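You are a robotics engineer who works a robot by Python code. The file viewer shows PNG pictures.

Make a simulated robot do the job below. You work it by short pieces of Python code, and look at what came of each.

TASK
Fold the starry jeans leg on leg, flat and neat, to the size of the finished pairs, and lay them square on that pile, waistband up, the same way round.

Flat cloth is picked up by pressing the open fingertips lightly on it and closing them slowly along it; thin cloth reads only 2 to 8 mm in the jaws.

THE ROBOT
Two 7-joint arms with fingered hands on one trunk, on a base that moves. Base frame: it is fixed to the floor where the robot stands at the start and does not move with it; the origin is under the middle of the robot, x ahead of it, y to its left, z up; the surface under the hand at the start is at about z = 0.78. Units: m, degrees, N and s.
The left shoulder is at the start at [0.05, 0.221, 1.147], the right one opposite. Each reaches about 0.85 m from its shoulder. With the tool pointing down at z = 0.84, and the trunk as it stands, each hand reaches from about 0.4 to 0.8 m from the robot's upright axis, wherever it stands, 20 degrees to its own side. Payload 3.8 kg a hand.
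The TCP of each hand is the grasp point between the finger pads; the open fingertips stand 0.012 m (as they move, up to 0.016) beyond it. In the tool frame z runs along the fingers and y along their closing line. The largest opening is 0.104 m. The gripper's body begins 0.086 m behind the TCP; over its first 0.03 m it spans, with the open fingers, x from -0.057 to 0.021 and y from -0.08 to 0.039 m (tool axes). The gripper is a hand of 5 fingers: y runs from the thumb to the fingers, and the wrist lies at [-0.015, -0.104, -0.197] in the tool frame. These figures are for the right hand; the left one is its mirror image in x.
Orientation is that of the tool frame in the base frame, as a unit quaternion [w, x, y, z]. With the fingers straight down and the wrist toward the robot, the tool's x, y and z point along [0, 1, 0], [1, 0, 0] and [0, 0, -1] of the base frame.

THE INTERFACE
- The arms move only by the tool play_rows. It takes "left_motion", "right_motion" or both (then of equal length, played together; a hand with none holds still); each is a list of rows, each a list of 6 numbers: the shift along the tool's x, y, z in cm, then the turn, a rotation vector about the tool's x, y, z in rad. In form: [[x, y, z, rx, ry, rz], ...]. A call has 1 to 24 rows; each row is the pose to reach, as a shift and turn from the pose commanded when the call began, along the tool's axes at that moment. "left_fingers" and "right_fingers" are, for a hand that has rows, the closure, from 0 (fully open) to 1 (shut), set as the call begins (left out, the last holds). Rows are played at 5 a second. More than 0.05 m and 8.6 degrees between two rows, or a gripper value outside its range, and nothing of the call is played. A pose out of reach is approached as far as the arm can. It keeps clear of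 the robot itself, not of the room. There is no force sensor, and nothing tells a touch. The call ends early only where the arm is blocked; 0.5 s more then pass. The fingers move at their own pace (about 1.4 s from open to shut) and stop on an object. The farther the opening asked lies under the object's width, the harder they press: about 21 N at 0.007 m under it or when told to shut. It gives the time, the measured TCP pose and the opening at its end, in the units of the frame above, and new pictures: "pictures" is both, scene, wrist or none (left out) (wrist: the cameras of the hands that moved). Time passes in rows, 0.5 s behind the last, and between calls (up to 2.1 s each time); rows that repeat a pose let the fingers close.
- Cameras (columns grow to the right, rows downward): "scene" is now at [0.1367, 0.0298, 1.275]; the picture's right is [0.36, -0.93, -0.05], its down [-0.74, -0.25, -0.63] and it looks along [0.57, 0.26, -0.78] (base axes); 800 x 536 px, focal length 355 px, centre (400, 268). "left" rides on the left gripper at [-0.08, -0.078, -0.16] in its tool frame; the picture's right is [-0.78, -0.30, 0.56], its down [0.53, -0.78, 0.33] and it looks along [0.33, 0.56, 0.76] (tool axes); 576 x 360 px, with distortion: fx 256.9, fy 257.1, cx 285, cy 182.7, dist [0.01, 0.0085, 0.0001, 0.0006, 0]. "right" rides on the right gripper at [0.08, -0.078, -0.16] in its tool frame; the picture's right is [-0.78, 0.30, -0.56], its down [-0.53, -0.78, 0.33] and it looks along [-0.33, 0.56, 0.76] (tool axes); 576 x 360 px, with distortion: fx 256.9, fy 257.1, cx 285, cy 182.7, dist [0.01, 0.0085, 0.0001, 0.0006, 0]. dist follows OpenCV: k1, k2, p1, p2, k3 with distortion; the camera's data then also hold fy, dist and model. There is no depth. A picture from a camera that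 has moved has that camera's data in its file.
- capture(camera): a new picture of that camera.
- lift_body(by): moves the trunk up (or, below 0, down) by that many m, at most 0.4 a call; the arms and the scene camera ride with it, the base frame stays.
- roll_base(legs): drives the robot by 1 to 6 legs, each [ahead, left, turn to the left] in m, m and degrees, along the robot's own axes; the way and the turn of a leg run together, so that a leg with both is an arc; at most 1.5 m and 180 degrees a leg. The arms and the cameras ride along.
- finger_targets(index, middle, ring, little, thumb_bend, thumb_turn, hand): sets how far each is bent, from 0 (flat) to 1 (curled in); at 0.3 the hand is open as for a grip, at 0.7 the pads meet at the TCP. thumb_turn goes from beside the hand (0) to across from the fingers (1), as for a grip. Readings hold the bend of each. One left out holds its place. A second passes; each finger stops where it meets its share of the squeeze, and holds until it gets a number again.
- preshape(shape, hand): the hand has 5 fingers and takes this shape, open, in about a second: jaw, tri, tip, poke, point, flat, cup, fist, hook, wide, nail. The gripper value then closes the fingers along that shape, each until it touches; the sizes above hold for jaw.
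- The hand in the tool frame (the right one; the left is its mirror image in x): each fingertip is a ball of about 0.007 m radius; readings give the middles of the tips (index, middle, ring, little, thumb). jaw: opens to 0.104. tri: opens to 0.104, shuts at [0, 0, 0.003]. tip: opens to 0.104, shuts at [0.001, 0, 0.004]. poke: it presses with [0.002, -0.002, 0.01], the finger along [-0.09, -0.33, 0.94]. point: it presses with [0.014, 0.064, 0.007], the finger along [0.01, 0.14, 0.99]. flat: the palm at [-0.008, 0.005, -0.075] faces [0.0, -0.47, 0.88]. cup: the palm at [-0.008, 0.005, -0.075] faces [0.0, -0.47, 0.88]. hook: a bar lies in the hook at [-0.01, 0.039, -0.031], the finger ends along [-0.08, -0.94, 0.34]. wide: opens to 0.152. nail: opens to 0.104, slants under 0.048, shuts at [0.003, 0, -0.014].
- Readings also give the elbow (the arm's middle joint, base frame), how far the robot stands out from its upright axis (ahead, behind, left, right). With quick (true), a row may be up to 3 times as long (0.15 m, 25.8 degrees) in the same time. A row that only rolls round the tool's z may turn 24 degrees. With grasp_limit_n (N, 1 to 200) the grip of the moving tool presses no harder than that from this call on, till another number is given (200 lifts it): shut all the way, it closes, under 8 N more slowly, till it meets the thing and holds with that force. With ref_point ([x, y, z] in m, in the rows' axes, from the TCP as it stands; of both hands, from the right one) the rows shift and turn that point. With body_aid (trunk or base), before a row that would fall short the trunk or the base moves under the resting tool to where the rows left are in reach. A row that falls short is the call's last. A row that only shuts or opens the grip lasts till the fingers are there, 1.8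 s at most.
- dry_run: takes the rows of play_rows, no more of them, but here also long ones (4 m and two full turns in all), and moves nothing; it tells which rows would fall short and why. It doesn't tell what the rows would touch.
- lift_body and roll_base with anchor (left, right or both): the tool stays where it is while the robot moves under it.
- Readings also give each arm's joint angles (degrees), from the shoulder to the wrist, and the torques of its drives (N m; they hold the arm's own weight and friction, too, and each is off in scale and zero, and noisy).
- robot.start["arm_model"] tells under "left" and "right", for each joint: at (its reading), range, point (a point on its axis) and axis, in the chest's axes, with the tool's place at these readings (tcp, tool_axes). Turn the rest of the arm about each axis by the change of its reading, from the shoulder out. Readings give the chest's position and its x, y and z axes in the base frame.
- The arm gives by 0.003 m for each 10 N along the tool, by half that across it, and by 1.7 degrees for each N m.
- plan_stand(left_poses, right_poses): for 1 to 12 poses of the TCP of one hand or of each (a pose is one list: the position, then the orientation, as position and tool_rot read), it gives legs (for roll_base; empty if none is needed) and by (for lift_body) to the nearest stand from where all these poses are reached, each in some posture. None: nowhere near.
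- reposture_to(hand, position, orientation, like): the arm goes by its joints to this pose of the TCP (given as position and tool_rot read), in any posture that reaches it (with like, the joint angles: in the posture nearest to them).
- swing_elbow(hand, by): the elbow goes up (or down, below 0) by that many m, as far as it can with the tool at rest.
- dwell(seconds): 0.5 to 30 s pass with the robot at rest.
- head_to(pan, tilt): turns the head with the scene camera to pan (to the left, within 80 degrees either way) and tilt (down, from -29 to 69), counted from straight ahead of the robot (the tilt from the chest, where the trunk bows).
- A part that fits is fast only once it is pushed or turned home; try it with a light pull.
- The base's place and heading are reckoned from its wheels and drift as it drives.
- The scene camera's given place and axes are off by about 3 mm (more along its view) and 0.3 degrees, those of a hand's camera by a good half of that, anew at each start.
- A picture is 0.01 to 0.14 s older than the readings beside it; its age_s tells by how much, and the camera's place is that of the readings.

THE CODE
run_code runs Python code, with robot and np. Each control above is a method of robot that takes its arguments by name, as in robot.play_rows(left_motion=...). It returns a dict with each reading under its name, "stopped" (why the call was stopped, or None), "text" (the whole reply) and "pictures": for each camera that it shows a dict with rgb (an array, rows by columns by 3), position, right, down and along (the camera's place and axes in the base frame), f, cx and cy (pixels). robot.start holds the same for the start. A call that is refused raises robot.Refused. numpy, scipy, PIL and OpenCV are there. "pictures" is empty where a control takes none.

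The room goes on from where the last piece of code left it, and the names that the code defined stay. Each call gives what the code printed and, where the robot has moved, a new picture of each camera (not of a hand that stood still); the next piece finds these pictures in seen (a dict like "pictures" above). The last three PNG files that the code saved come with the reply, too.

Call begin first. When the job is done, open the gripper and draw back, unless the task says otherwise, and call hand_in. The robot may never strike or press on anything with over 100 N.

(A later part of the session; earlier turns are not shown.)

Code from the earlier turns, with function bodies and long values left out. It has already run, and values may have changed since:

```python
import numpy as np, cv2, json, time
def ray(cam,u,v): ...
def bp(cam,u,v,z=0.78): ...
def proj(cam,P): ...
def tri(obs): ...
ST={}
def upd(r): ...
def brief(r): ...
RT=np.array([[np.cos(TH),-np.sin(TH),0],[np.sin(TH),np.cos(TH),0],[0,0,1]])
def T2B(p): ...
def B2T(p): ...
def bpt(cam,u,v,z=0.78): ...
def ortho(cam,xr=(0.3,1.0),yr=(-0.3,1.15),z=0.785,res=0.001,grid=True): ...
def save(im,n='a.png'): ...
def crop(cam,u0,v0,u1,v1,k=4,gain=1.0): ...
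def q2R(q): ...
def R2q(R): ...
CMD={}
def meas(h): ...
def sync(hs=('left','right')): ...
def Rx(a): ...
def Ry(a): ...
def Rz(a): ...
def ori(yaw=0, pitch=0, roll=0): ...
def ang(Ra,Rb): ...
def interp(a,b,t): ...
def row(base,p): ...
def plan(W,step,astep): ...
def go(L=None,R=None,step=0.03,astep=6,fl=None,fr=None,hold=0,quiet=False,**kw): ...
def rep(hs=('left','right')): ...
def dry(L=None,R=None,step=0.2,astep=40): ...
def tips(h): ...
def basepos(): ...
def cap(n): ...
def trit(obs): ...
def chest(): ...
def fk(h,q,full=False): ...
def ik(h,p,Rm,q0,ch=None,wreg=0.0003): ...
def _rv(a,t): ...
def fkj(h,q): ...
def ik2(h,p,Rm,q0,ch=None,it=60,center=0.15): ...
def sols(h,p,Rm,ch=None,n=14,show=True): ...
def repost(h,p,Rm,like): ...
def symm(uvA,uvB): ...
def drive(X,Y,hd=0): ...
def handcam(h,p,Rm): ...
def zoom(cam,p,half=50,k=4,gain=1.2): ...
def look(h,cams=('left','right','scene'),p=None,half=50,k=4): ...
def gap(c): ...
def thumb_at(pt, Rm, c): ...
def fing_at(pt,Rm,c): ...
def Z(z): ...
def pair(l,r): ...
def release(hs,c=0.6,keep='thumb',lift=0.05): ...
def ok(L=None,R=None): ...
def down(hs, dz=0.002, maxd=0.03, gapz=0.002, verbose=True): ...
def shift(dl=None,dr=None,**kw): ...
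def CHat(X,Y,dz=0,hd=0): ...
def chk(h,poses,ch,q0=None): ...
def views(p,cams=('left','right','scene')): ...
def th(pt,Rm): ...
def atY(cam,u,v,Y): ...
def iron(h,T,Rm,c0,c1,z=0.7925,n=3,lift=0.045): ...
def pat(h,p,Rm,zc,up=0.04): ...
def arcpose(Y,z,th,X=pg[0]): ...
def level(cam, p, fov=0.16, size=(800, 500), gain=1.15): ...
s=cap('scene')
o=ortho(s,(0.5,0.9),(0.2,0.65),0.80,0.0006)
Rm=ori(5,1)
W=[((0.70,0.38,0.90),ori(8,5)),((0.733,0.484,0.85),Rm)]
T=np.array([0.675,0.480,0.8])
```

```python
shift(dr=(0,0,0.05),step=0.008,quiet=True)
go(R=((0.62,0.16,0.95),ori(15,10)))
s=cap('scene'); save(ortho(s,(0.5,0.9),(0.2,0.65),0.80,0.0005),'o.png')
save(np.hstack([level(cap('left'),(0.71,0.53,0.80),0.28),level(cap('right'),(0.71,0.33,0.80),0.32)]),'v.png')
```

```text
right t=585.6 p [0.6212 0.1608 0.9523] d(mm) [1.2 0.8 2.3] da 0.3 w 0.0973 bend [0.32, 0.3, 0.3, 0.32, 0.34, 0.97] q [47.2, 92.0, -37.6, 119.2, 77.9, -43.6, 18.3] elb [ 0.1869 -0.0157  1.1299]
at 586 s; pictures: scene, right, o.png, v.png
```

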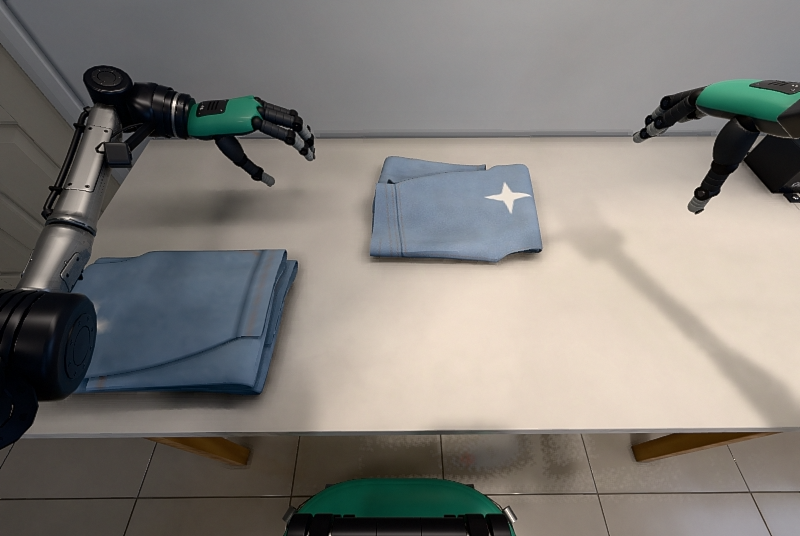

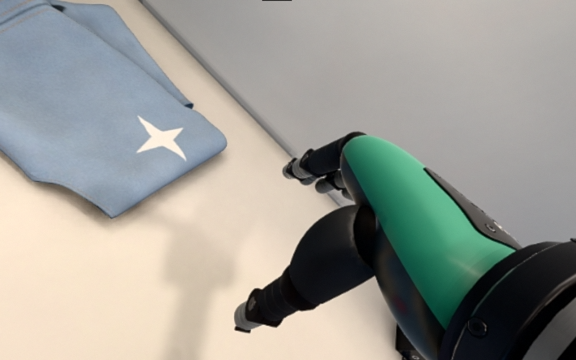

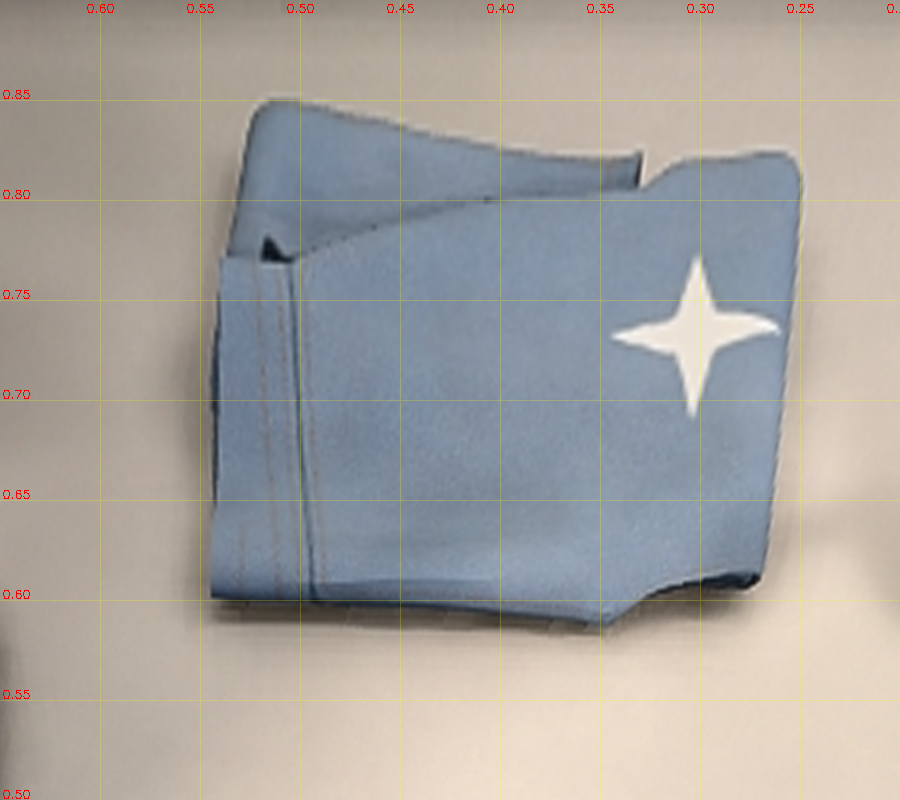

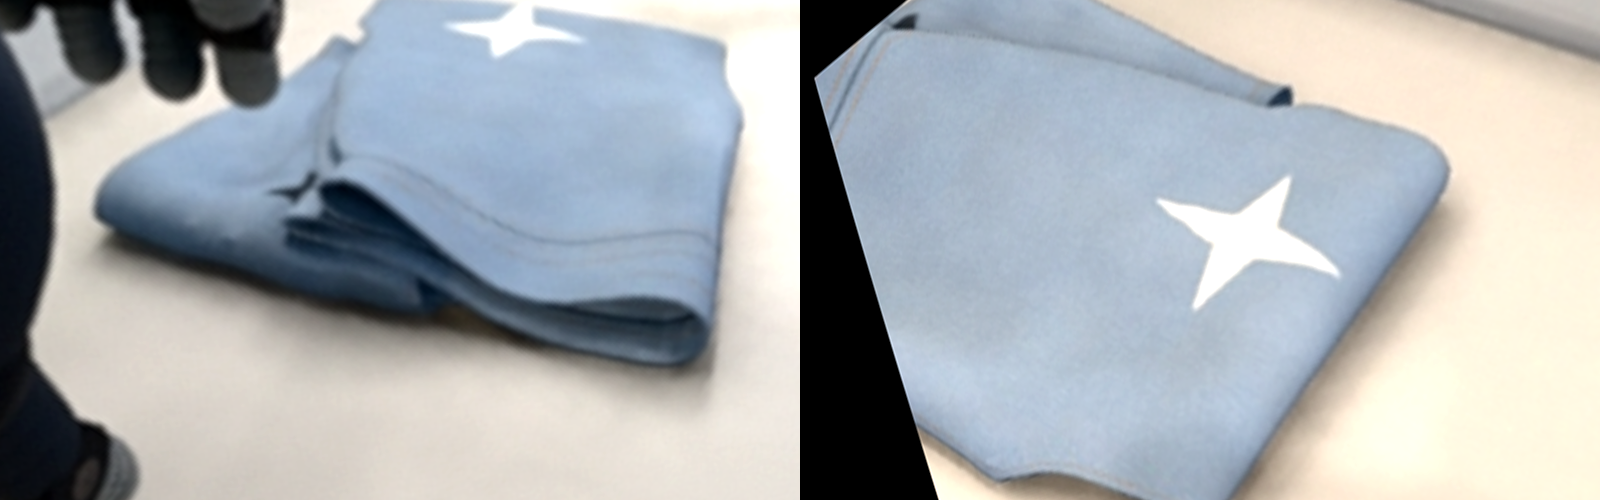

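```python
Rm=ori(-8,0)
P0=np.array([0.712,0.503,0.80]); PV=np.array([0.712,0.293,0.80])
W=[((0.68,0.38,0.91),ori(0,5)),((P0[0],P0[1],0.86),Rm)]
def swing(a,z,ext=0.0):
    d=Rz(a)@(P0-PV); d=d*(1+ext/np.linalg.norm(d)); p=PV+d; p[2]=z
    return (p,Rz(a)@Rm)
print(ok(R=W+[swing(a,0.80) for a in (0,20,40,60,80,94)]))
go(R=W,fr=1.0,grasp_limit_n=200,hold=2)
go(R=((P0[0],P0[1],0.812),Rm),step=0.008,hold=1)
down(['right'],dz=0.002,maxd=0.016,gapz=0.0035)
rep(['right']); print(tips('right'))
save(np.hstack([level(cap('left'),(0.71,0.53,0.80),0.28),level(cap('scene'),(0.71,0.48,0.80),0.28)]),'v.png')
```

```text
True
right t=591.8 p [0.7123 0.5037 0.8606] d(mm) [0.3 0.7 0.6] da 0.1 w 0.0169 bend [0.69, 0.67, 0.67, 0.31, 0.59, 1.0] q [68.6, 12.3, -61.1, 84.9, 22.8, -89.7, 62.9] elb [0.4215 0.2371 0.9862]
right t=593.7 p [0.7129 0.5047 0.815 ] d(mm) [0.9 1.7 3. ] da 0.0 w 0.0 bend [0.7, 0.71, 0.72, 0.31, 0.7, 1.0] q [65.4, 12.6, -64.1, 82.1, 20.5, -84.1, 65.0] elb [0.4164 0.2401 0.9733]
right cmd 0.8100 meas 0.8134 [15.32, -1.98, 4.72, 6.06]
right cmd 0.8080 meas 0.8118 [15.1, -2.19, 4.52, 5.72]
right t=594.9 p [0.7137 0.504  0.8118] d(mm) [1.7 1.  3.8] da 0.1 w 0.0 bend [0.7, 0.71, 0.72, 0.33, 0.7, 1.0] q [65.2, 12.6, -64.2, 81.8, 20.3, -83.7, 65.0] elb [0.4138 0.2395 0.9705]
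[[0.7164 0.5105 0.8077]
 [0.7121 0.4948 0.8074]
 [0.7103 0.4777 0.812 ]
 [0.7621 0.4535 0.8301]
 [0.713  0.5046 0.8093]]
at 595 s; pictures: scene, right, v.png
```

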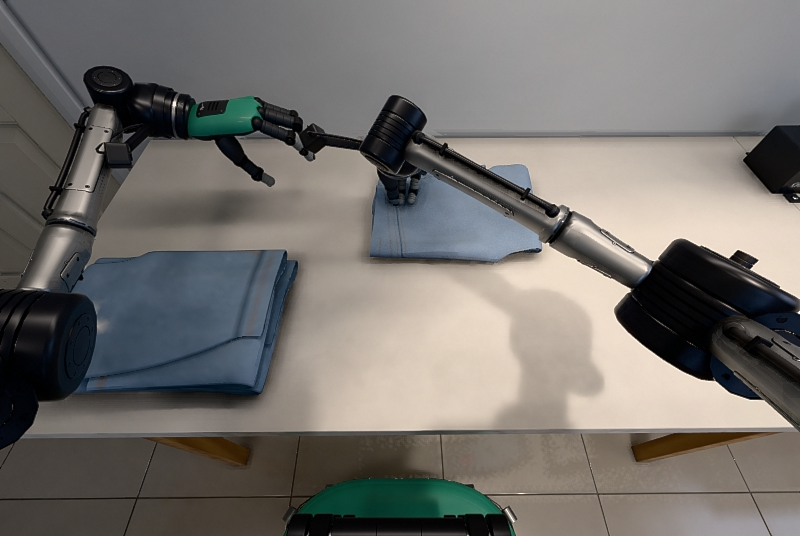

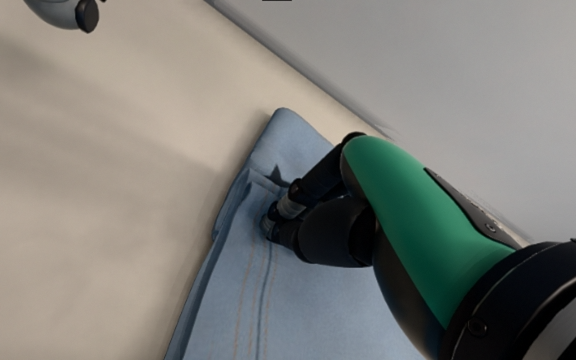

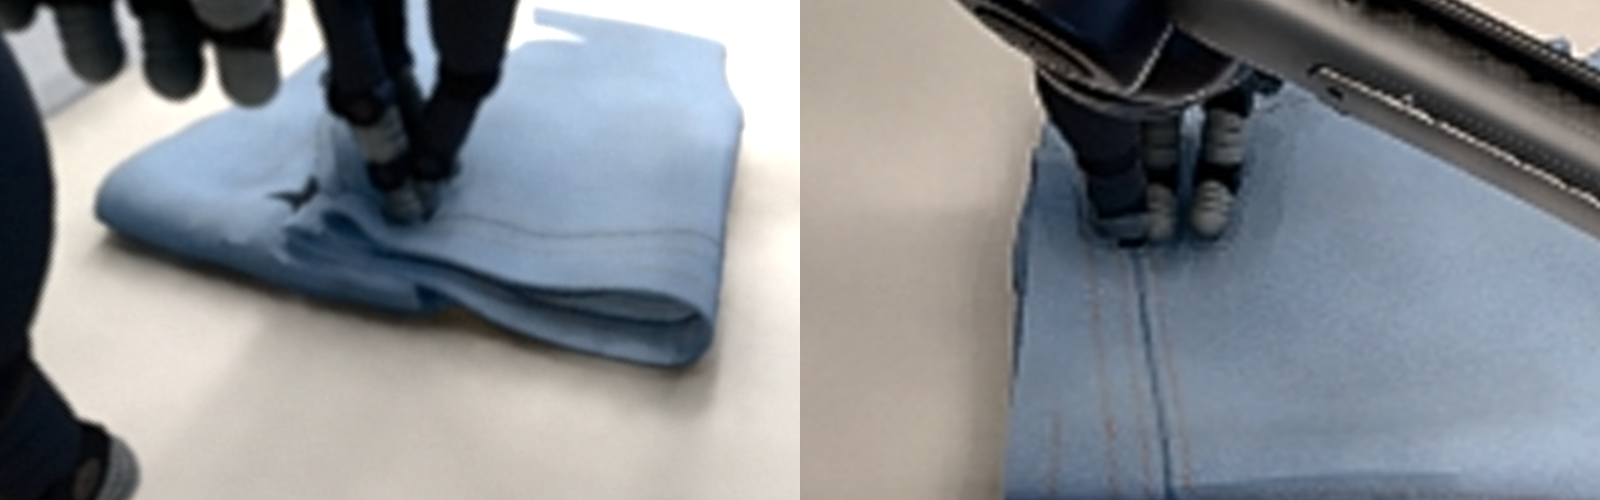

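```python
for z in [0.805,0.803,0.801,0.799]:
    go(R=swing(0,z),quiet=True); print(z,meas('right')[0][2].round(4),ST['right_joint torques'][:4])
zc=0.799
go(R=[swing(a,zc,0.0001*a) for a in (5,10,15)],step=0.006,astep=2.5)
print(ST['right_joint torques'][:4])
s=cap('scene'); save(ortho(s,(0.4,0.9),(0.1,0.65),0.80,0.0006),'o.png')
save(np.hstack([level(cap('left'),(0.67,0.50,0.80),0.32),level(cap('scene'),(0.67,0.42,0.80),0.4)]),'v.png')
```

```text
0.805 0.809 [13.97, -2.06, 4.15, 5.05]
0.803 0.8077 [13.4, -2.21, 3.78, 5.04]
0.801 0.8073 [12.06, -1.78, 2.81, 4.74]
0.799 0.8067 [10.45, -1.38, 2.47, 4.7]
right t=599.9 p [0.6586 0.498  0.8052] d(mm) [1.3 0.7 6.2] da 0.4 w 0.0 bend [0.7, 0.71, 0.72, 0.33, 0.7, 1.0] q [61.0, 23.1, -65.8, 98.4, 24.8, -79.4, 57.2] elb [0.3909 0.1878 0.9604]
[10.84, 0.09, 3.33, 5.09]
at 600 s; pictures: scene, right, o.png, v.png
```

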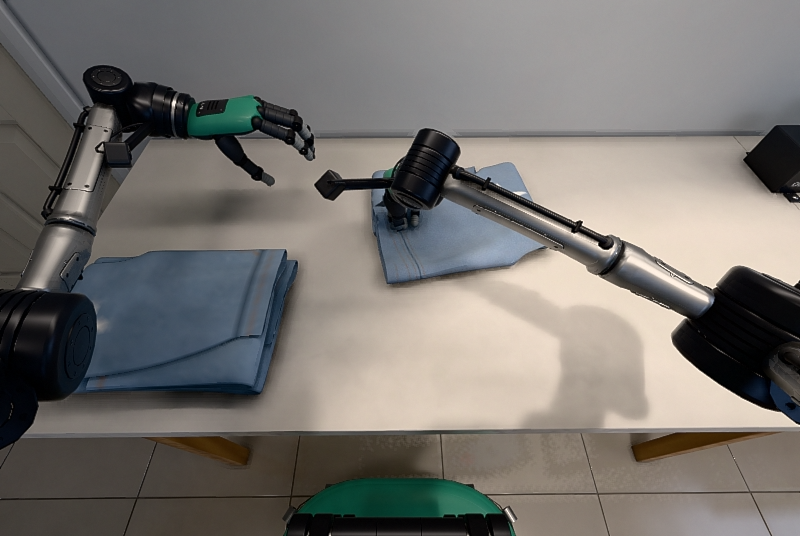

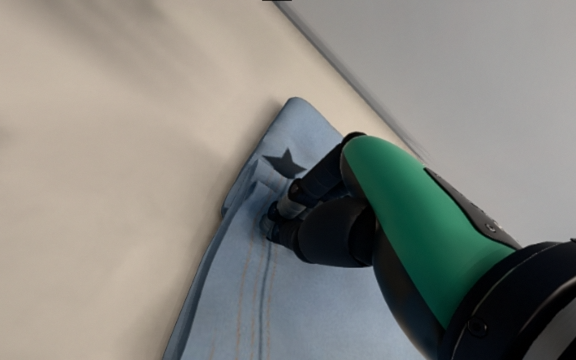

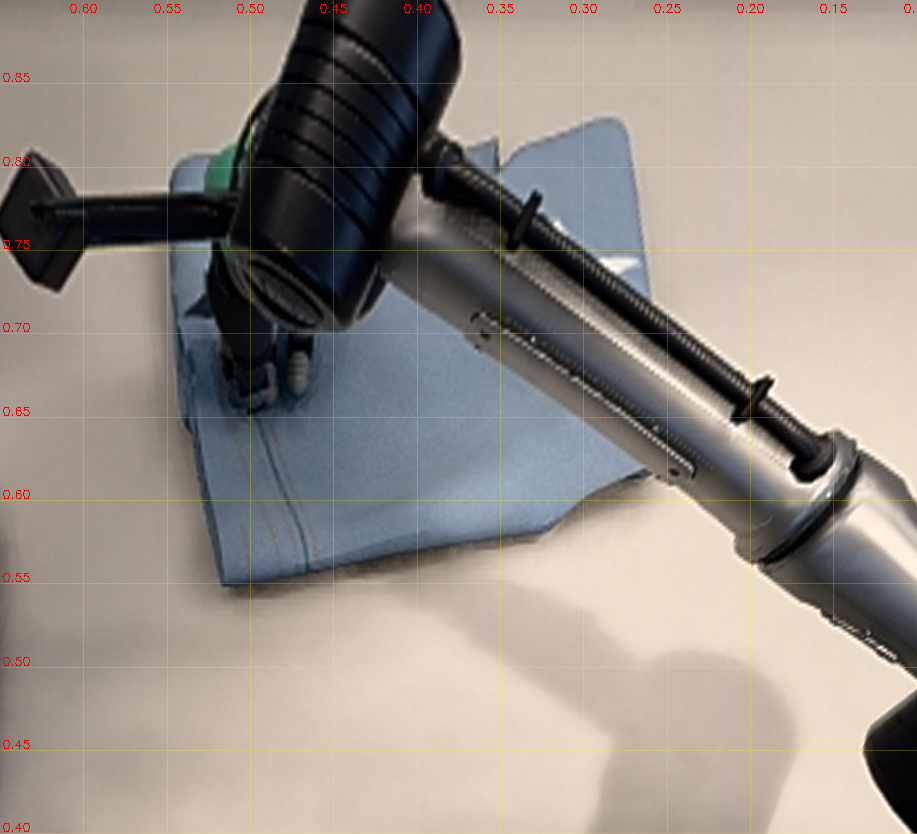

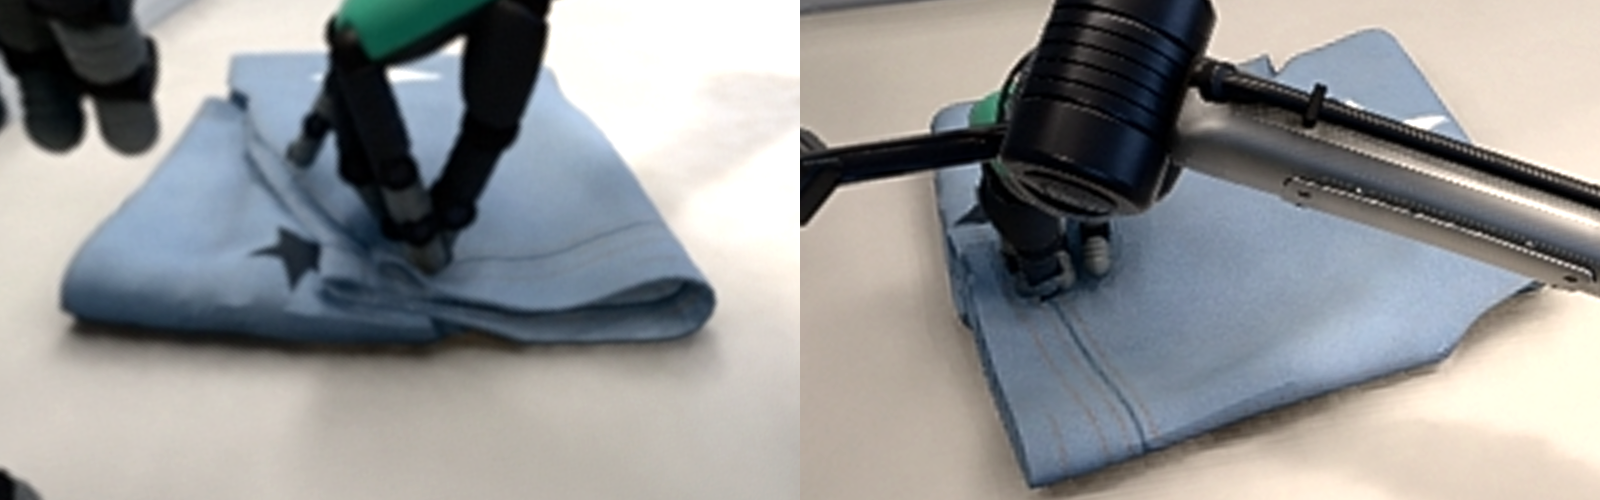

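```python
shift(dr=(0,0,0.05),step=0.008,quiet=True)
go(R=((0.68,0.25,0.93),ori(10,5)))
s=cap('scene'); save(ortho(s,(0.4,0.9),(0.1,0.65),0.805,0.0006),'o.png')
save(np.hstack([level(cap('left'),(0.67,0.50,0.80),0.32),level(cap('right'),(0.68,0.42,0.80),0.36)]),'v.png')
```

```text
right t=604.1 p [0.6802 0.252  0.9323] d(mm) [0.2 2.  2.3] da 0.2 w 0.0 bend [0.72, 0.71, 0.71, 0.32, 0.7, 1.0] q [59.5, 60.6, -43.2, 110.8, 55.0, -69.4, 31.1] elb [0.3031 0.0317 1.0364]
at 605 s; pictures: scene, right, o.png, v.png
```

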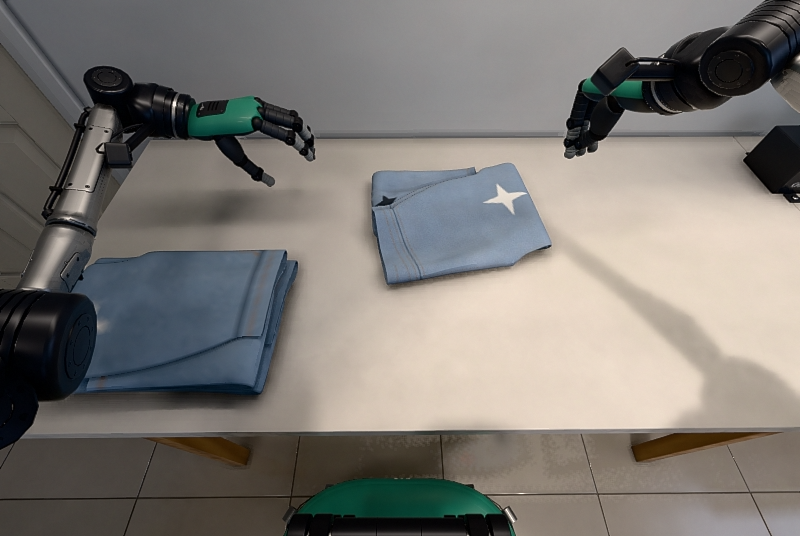

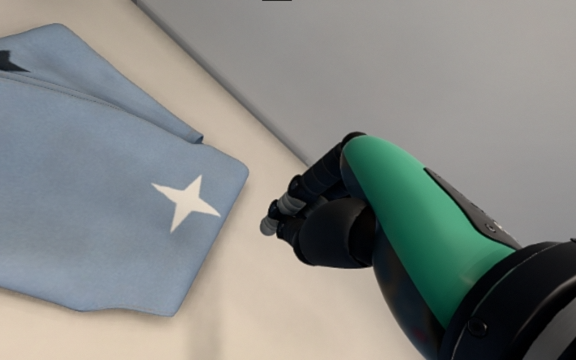

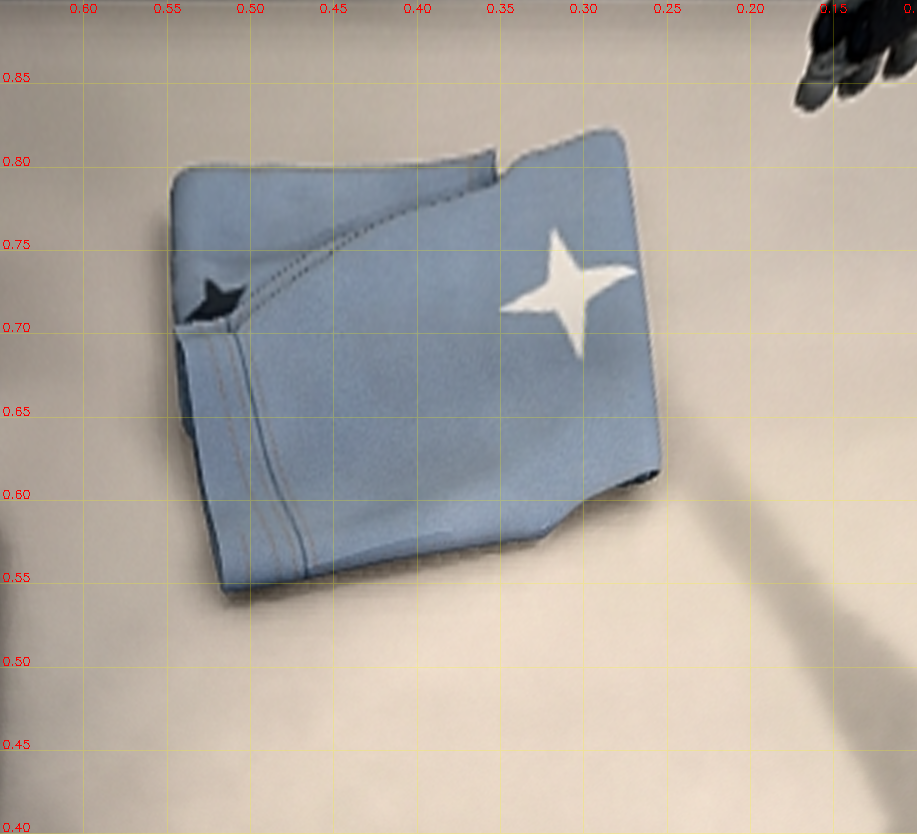

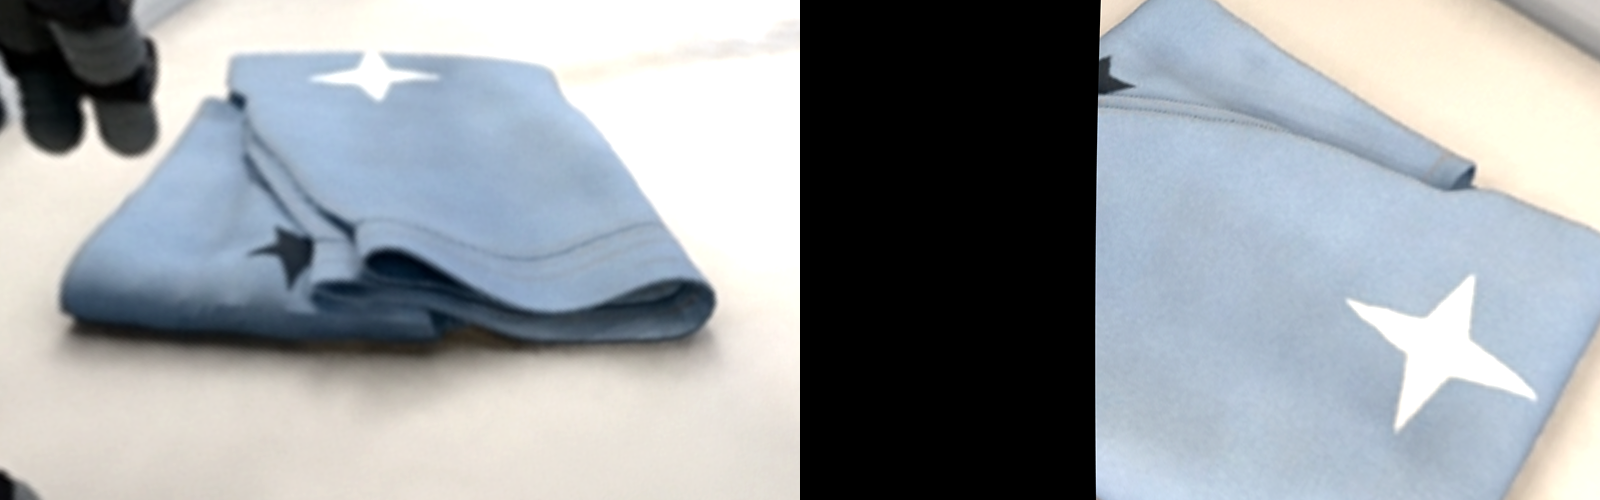

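```python
Rm=ori(0,0)
P0=np.array([0.765,0.516,0.80]); PV=np.array([0.65,0.335,0.80])
W=[((0.74,0.44,0.89),ori(0,3)),((P0[0],P0[1],0.85),Rm)]
if ok(R=W+[swing(a,0.80) for a in (0,20,40,60,80)]):
    go(R=W,quiet=True)
    go(R=((P0[0],P0[1],0.812),Rm),step=0.008,hold=1)
    t0=ST['right_joint torques'][0]
    for z in np.arange(0.808,0.790,-0.002):
        go(R=swing(0,z),quiet=True); print(round(z,4),meas('right')[0][2].round(4),ST['right_joint torques'][:4])
        if ST['right_joint torques'][0]<t0-3.5: break
    zc=z
    go(R=[swing(a,zc,0.0001*a) for a in (5,10,15,20)],step=0.006,astep=2.5)
    print(ST['right_joint torques'][:4])
s=cap('scene'); save(ortho(s,(0.4,0.9),(0.1,0.65),0.805,0.0006),'o.png')
save(np.hstack([level(cap('left'),(0.63,0.50,0.80),0.32),level(cap('right'),(0.63,0.50,0.80),0.3)]),'v.png')
```

```text
right t=609.9 p [0.7654 0.5171 0.8151] d(mm) [0.4 1.1 3.1] da 0.1 w 0.0 bend [0.71, 0.71, 0.72, 0.32, 0.7, 1.0] q [70.4, 6.6, -63.2, 65.4, 25.4, -72.5, 52.3] elb [0.4281 0.2709 0.9909]
0.808 0.8105 [17.65, -2.11, 4.72, 6.28]
0.806 0.8087 [17.17, -2.07, 4.47, 6.03]
0.804 0.8071 [17.56, -2.38, 4.49, 5.96]
0.802 0.805 [16.88, -1.65, 4.37, 5.34]
0.8 0.8036 [16.47, -1.91, 3.96, 5.55]
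0.798 0.8028 [15.5, -0.83, 3.78, 5.43]
0.796 0.8023 [14.47, -0.97, 3.25, 5.07]
0.794 0.8016 [12.91, -1.77, 2.58, 4.13]
right t=618.0 p [0.6997 0.5475 0.8009] d(mm) [3.1 1.1 6.9] da 0.3 w 0.0 bend [0.71, 0.71, 0.72, 0.37, 0.7, 1.0] q [65.4, 14.5, -66.3, 82.6, 31.4, -68.5, 41.5] elb [0.4122 0.2309 0.9708]
[11.18, -1.62, 2.57, 5.15]
at 618 s; pictures: scene, right, o.png, v.png
```

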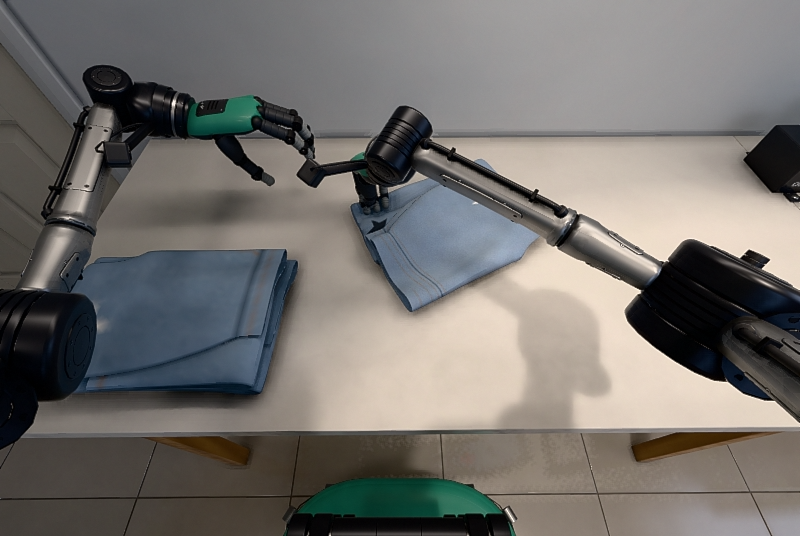

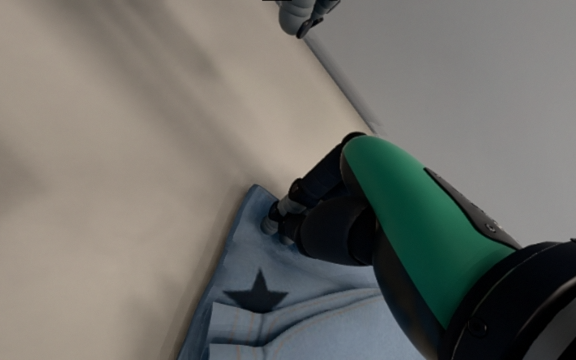

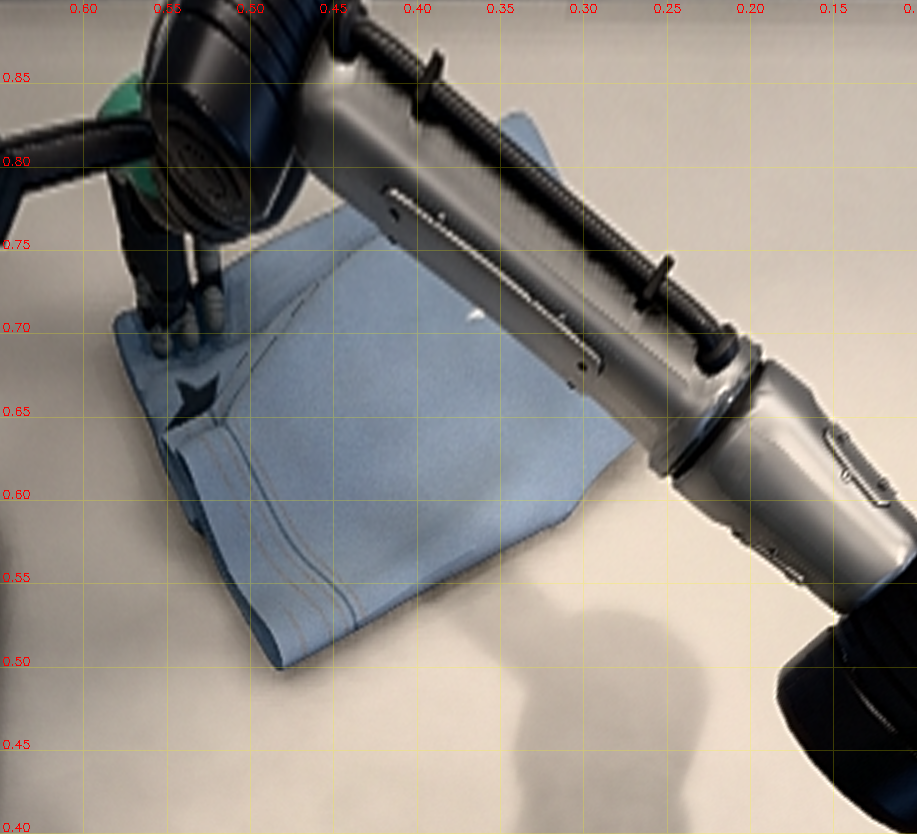

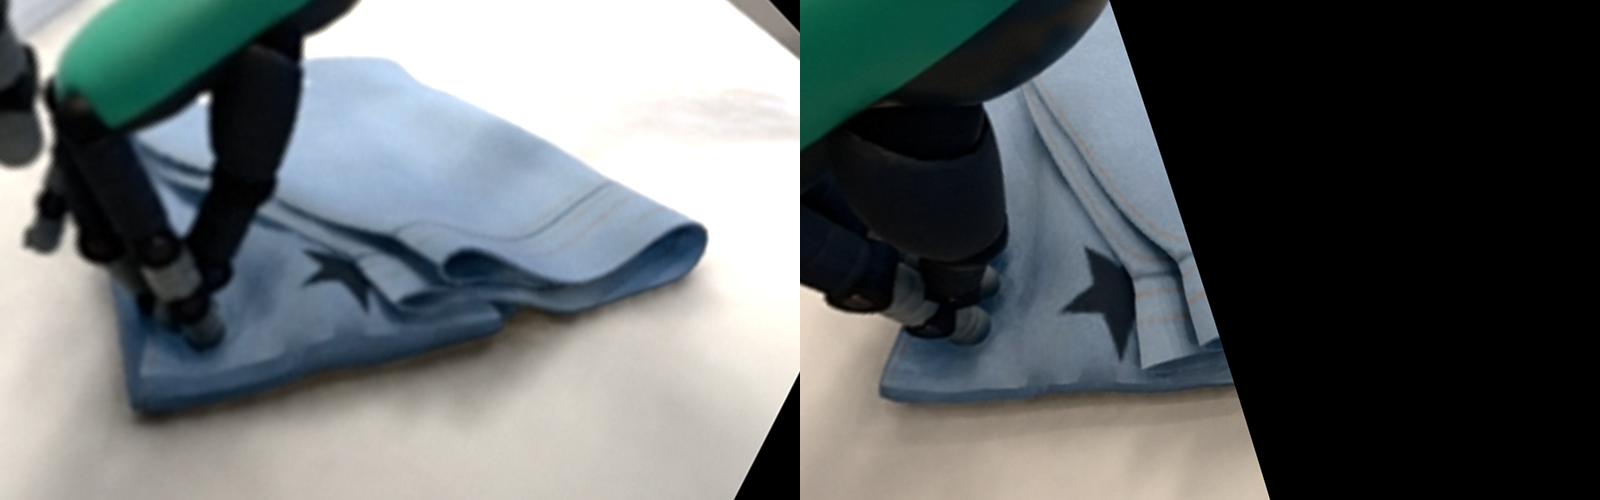

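```python
shift(dr=(0,0,0.05),step=0.008,quiet=True)
go(R=((0.68,0.20,0.95),ori(10,5)))
s=cap('scene'); save(ortho(s,(0.4,0.9),(0.1,0.65),0.805,0.0006),'o.png')
save(np.hstack([level(cap('left'),(0.63,0.50,0.80),0.32),level(cap('scene'),(0.62,0.42,0.80),0.40)]),'v.png')
```

```text
right t=623.0 p [0.6806 0.1996 0.9511] d(mm) [ 0.6 -0.4  1.1] da 0.4 w 0.0 bend [0.71, 0.71, 0.71, 0.48, 0.71, 1.0] q [60.6, 66.8, -41.5, 107.8, 63.2, -66.9, 24.0] elb [0.2829 0.018  1.0577]
at 624 s; pictures: scene, right, o.png, v.png
```

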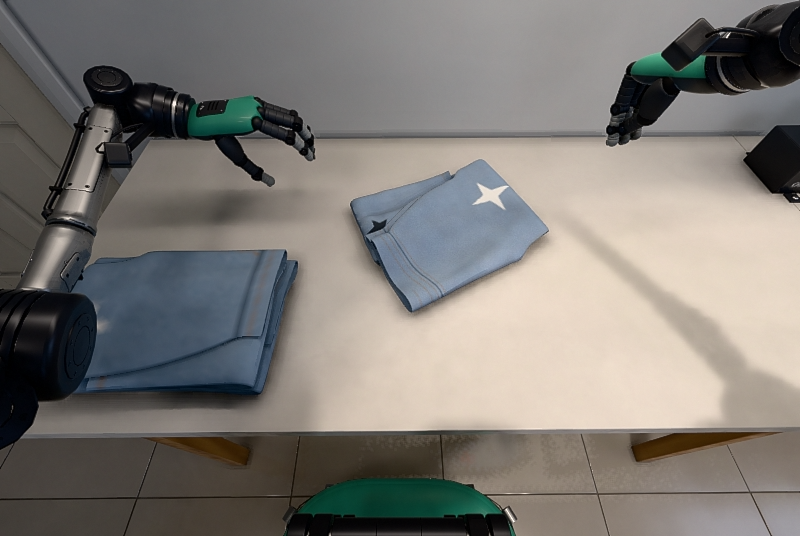

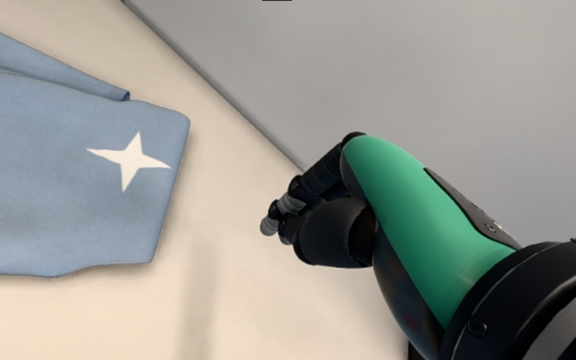

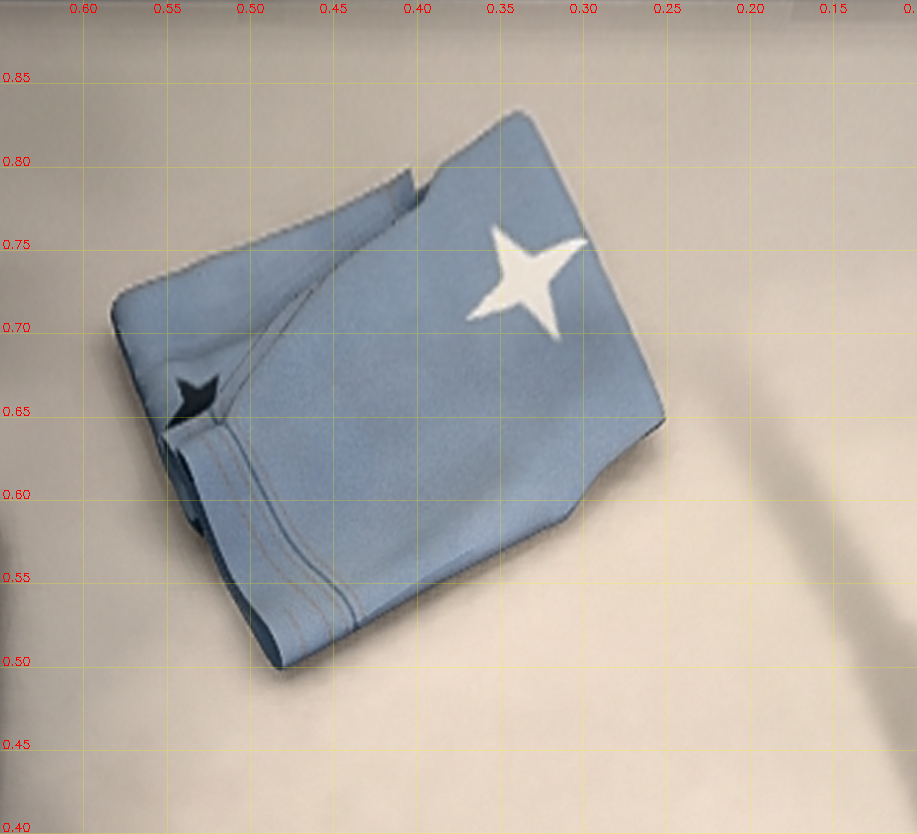

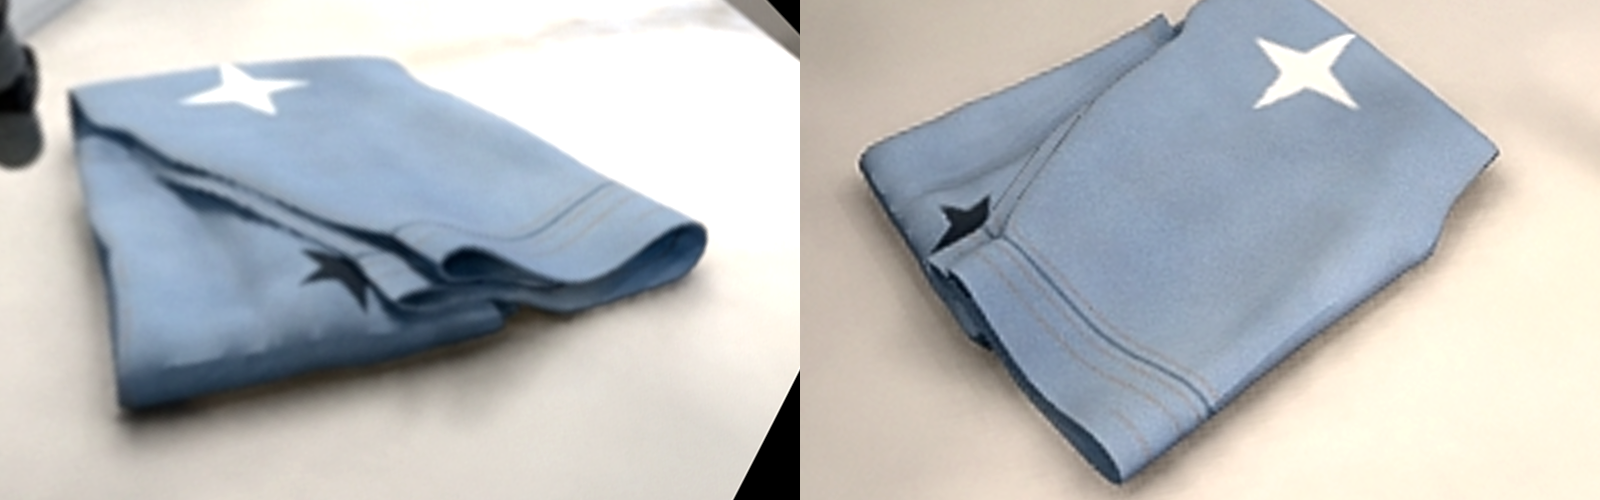

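```python
ll=cap('left'); s=cap('scene')
print(B2T(np.array(ll['position'])),B2T(np.array(s['position'])))
u,v=proj(ll,T2B((0.65,0.55,0.80)))[0]; print(u,v)
save(crop(ll,280,140,440,260,8,1.3),'l.png')
save(crop(s,335,180,435,320,7,1.2),'s.png')
```

```text
[0.6219 0.8165 0.9719] [0.261  0.499  1.2469]
388.8279278216471 180.0201914619176
at 626 s; pictures: l.png, s.png
```

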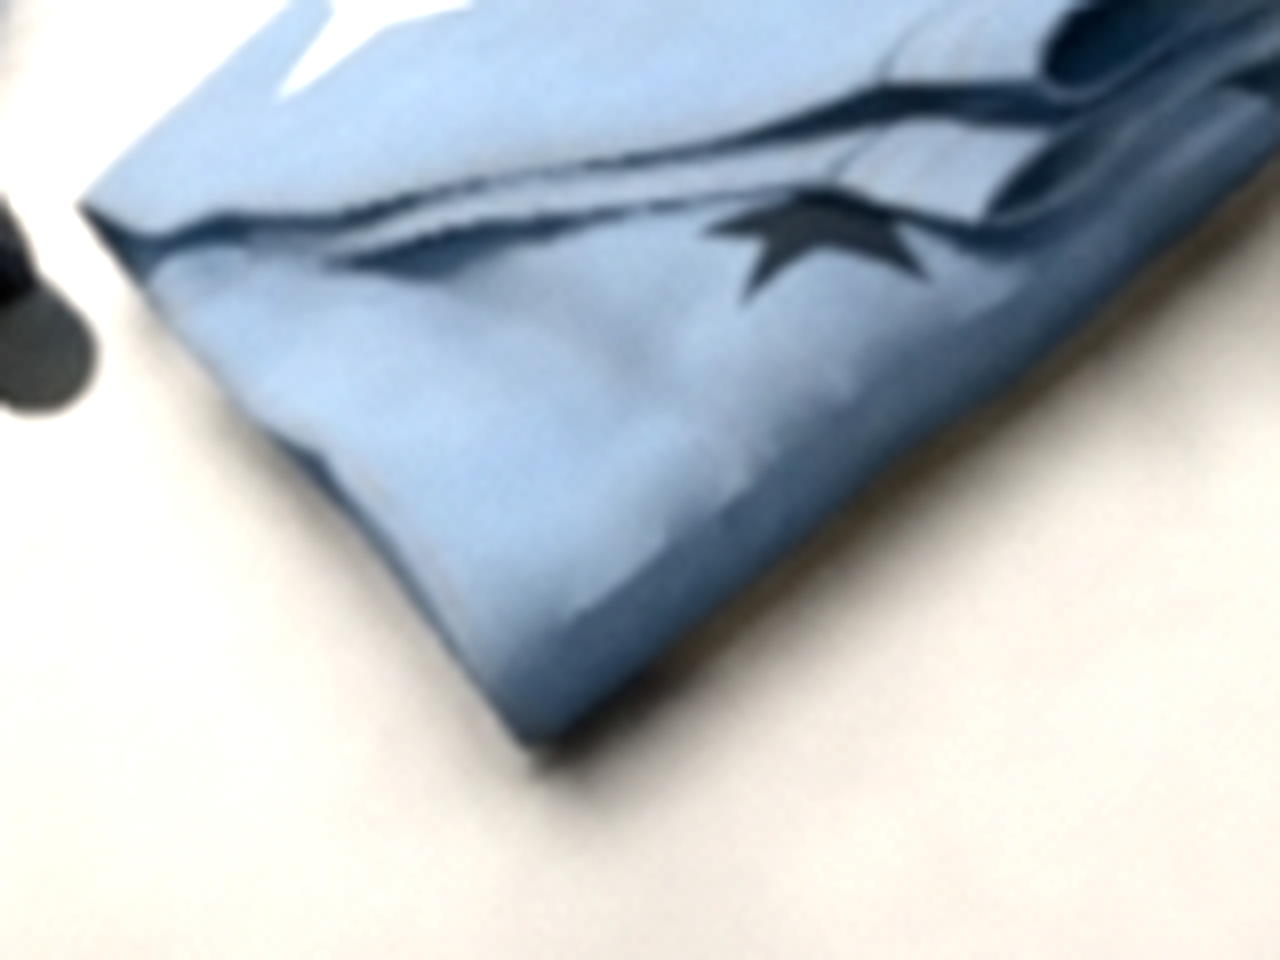

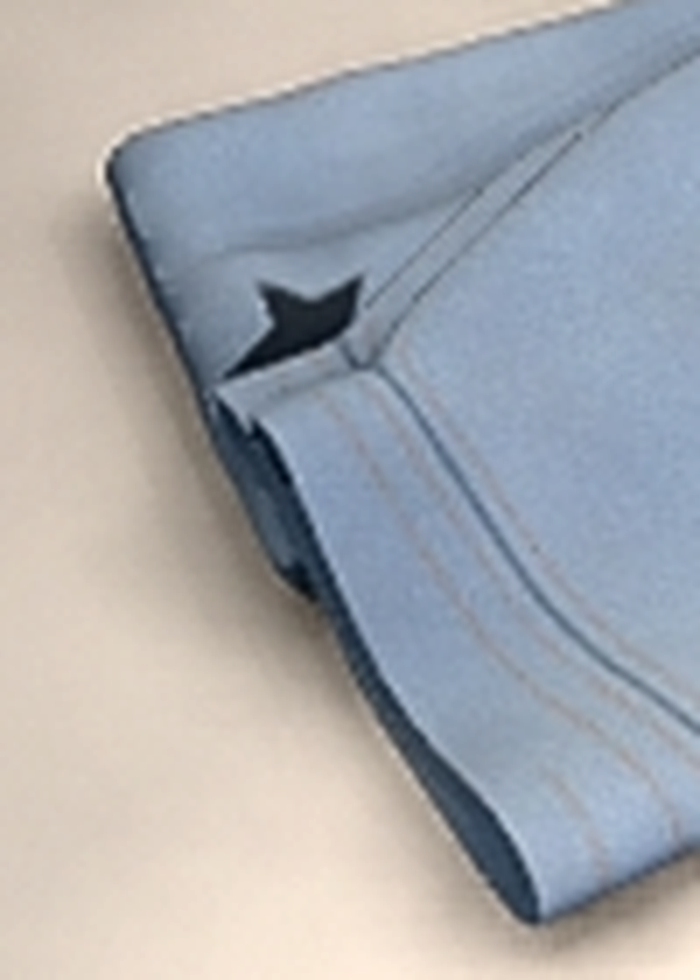

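```python
def t2(a,b): return trit([(ll,280+a[0]/8,140+a[1]/8),(s,335+b[0]/7,180+b[1]/7)])
print('star far tip',t2((742,303),(258,280)))
print('star -Y tip',t2((705,237),(363,275)))
print('fold corner low',t2((530,748),(104,168)))
print('lower wb corner',t2((975,220),(218,392)))
print('upper wb corner',t2((1040,70),(252,420)))
print('upper wb seam',t2((880,80),(365,362)))
print('lower wb seam',t2((830,178),(342,342)))
for a in [(530,748),(760,580),(1000,400),(1270,170)]:
    print([np.round(bpt(ll,280+a[0]/8,140+a[1]/8,z),3) for z in (0.781,0.79,0.80)])
```

```text
star far tip (array([0.6655, 0.5432, 0.8101]), array([1.8, 1.2]))
star -Y tip (array([0.6679, 0.5183, 0.809 ]), array([1.6, 1.2]))
fold corner low (array([0.7205, 0.5865, 0.7901]), array([3.7, 2.3]))
lower wb corner (array([0.6324, 0.5513, 0.8086]), array([1.7, 1.1]))
upper wb corner (array([0.6156, 0.5421, 0.8188]), array([1.7, 1.1]))
upper wb seam (array([0.6339, 0.5171, 0.8169]), array([1.6, 1.2]))
lower wb seam (array([0.647 , 0.5228, 0.8094]), array([1.3, 1. ]))
[array([0.721, 0.58 , 0.781]), array([0.716, 0.591, 0.79 ]), array([0.711, 0.603, 0.8  ])]
[array([0.681, 0.568, 0.781]), array([0.679, 0.579, 0.79 ]), array([0.675, 0.592, 0.8  ])]
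[array([0.641, 0.554, 0.781]), array([0.64 , 0.567, 0.79 ]), array([0.639, 0.581, 0.8  ])]
[array([0.596, 0.534, 0.781]), array([0.597, 0.548, 0.79 ]), array([0.599, 0.562, 0.8  ])]
at 626 s; pictures: none, as the robot has not moved
```

```python
def touch(h,p,Rm,dT=1.6,z0=0.814,zmin=0.792,dz=0.0015,verbose=True):
    key='L' if h=='left' else 'R'
    go(**{key:((p[0],p[1],z0+0.035),Rm)},quiet=True)
    go(**{key:((p[0],p[1],z0+0.004),Rm)},step=0.008,quiet=True)
    go(**{key:((p[0],p[1],z0),Rm)},step=0.002,hold=1,quiet=True)
    t0=ST[h+'_joint torques'][0]; z=z0
    while z>zmin:
        z-=dz; go(**{key:((p[0],p[1],z),Rm)},quiet=True)
        t=ST[h+'_joint torques'][0]
        if verbose: print('  %.4f %.4f %.2f'%(z,meas(h)[0][2],t-t0))
        if t<t0-dT: break
    return z
Rm=ori(22,0); p=np.array([0.621,0.508])
go(R=((0.64,0.42,0.90),ori(18,0)),quiet=True)
z=touch('right',p,Rm,dT=1.5,z0=0.816)
d=np.array([np.cos(np.radians(25)),np.sin(np.radians(25)),0])
shift(dr=0.025*d,step=0.004)
save(np.hstack([level(cap('left'),(0.63,0.50,0.80),0.32),level(cap('scene'),(0.62,0.46,0.80),0.32)]),'v.png')
```

```text
0.8145 0.8167 -0.68
  0.8130 0.8161 -0.27
  0.8115 0.8144 -1.04
  0.8100 0.8137 -0.18
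  0.8085 0.8111 -1.25
  0.8070 0.8098 -1.58
right t=638.3 p [0.6427 0.5211 0.8108] d(mm) [-1.   2.5  3.8] da 0.3 w 0.0 bend [0.72, 0.72, 0.72, 0.5, 0.7, 1.0] q [62.3, 24.3, -66.8, 100.0, 32.0, -73.4, 45.0] elb [0.3927 0.182  0.9673]
at 638 s; pictures: scene, right, v.png
```

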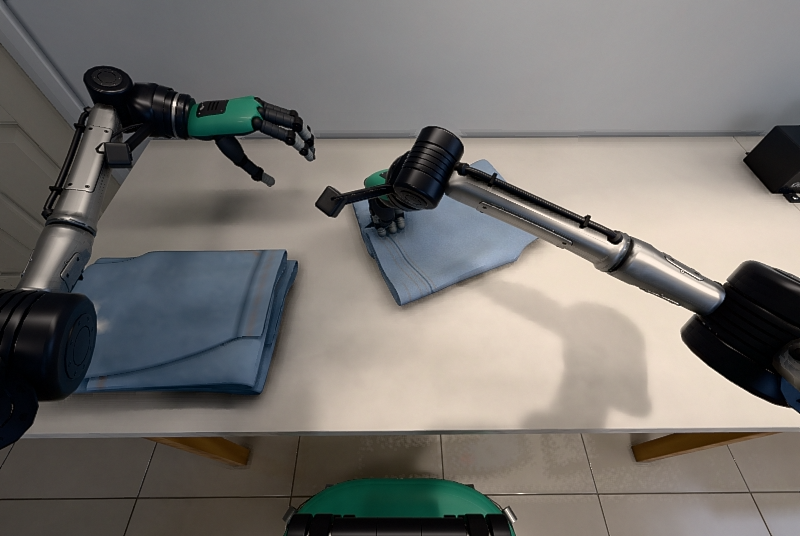

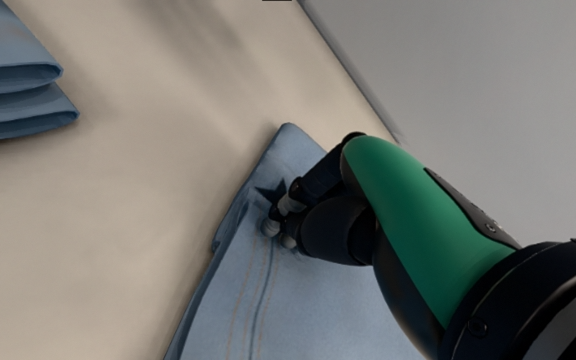

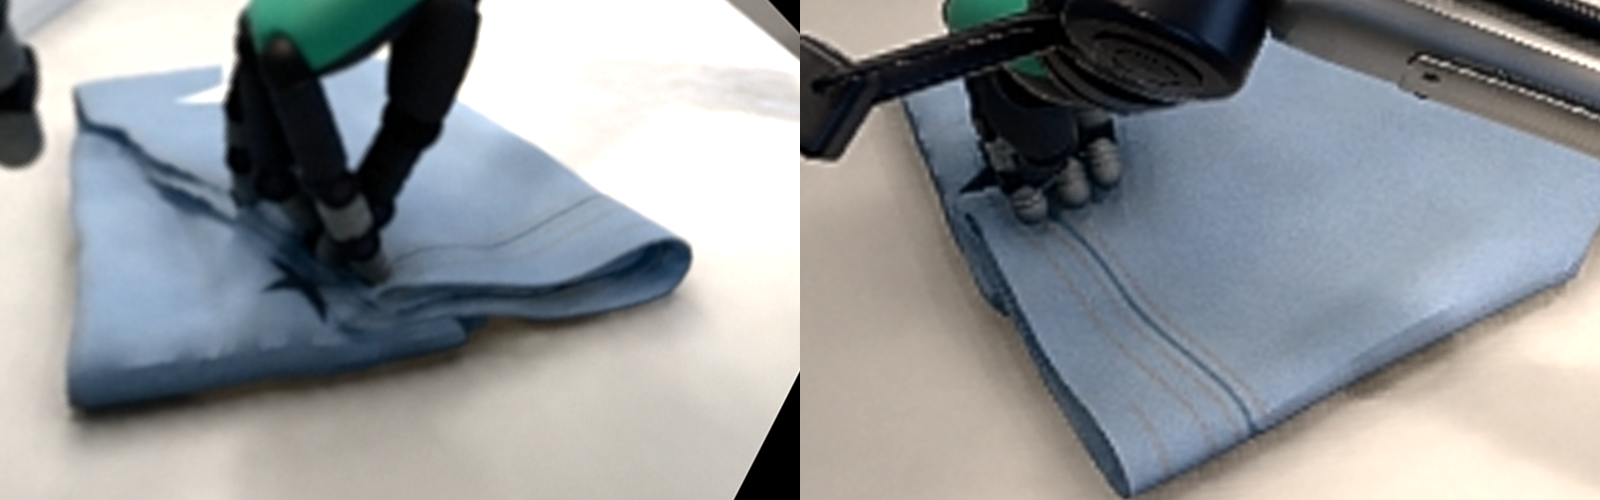

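```python
shift(dr=(0,0,0.05),step=0.008,quiet=True)
go(R=((0.68,0.22,0.95),ori(15,5)),quiet=True)
s=cap('scene'); ll=cap('left'); save(ortho(s,(0.45,0.9),(0.2,0.65),0.81,0.0005),'o.png')
save(np.hstack([level(ll,(0.63,0.52,0.80),0.28),level(s,(0.62,0.50,0.80),0.28)]),'v.png')
```

```text
at 643 s; pictures: scene, right, o.png, v.png
```

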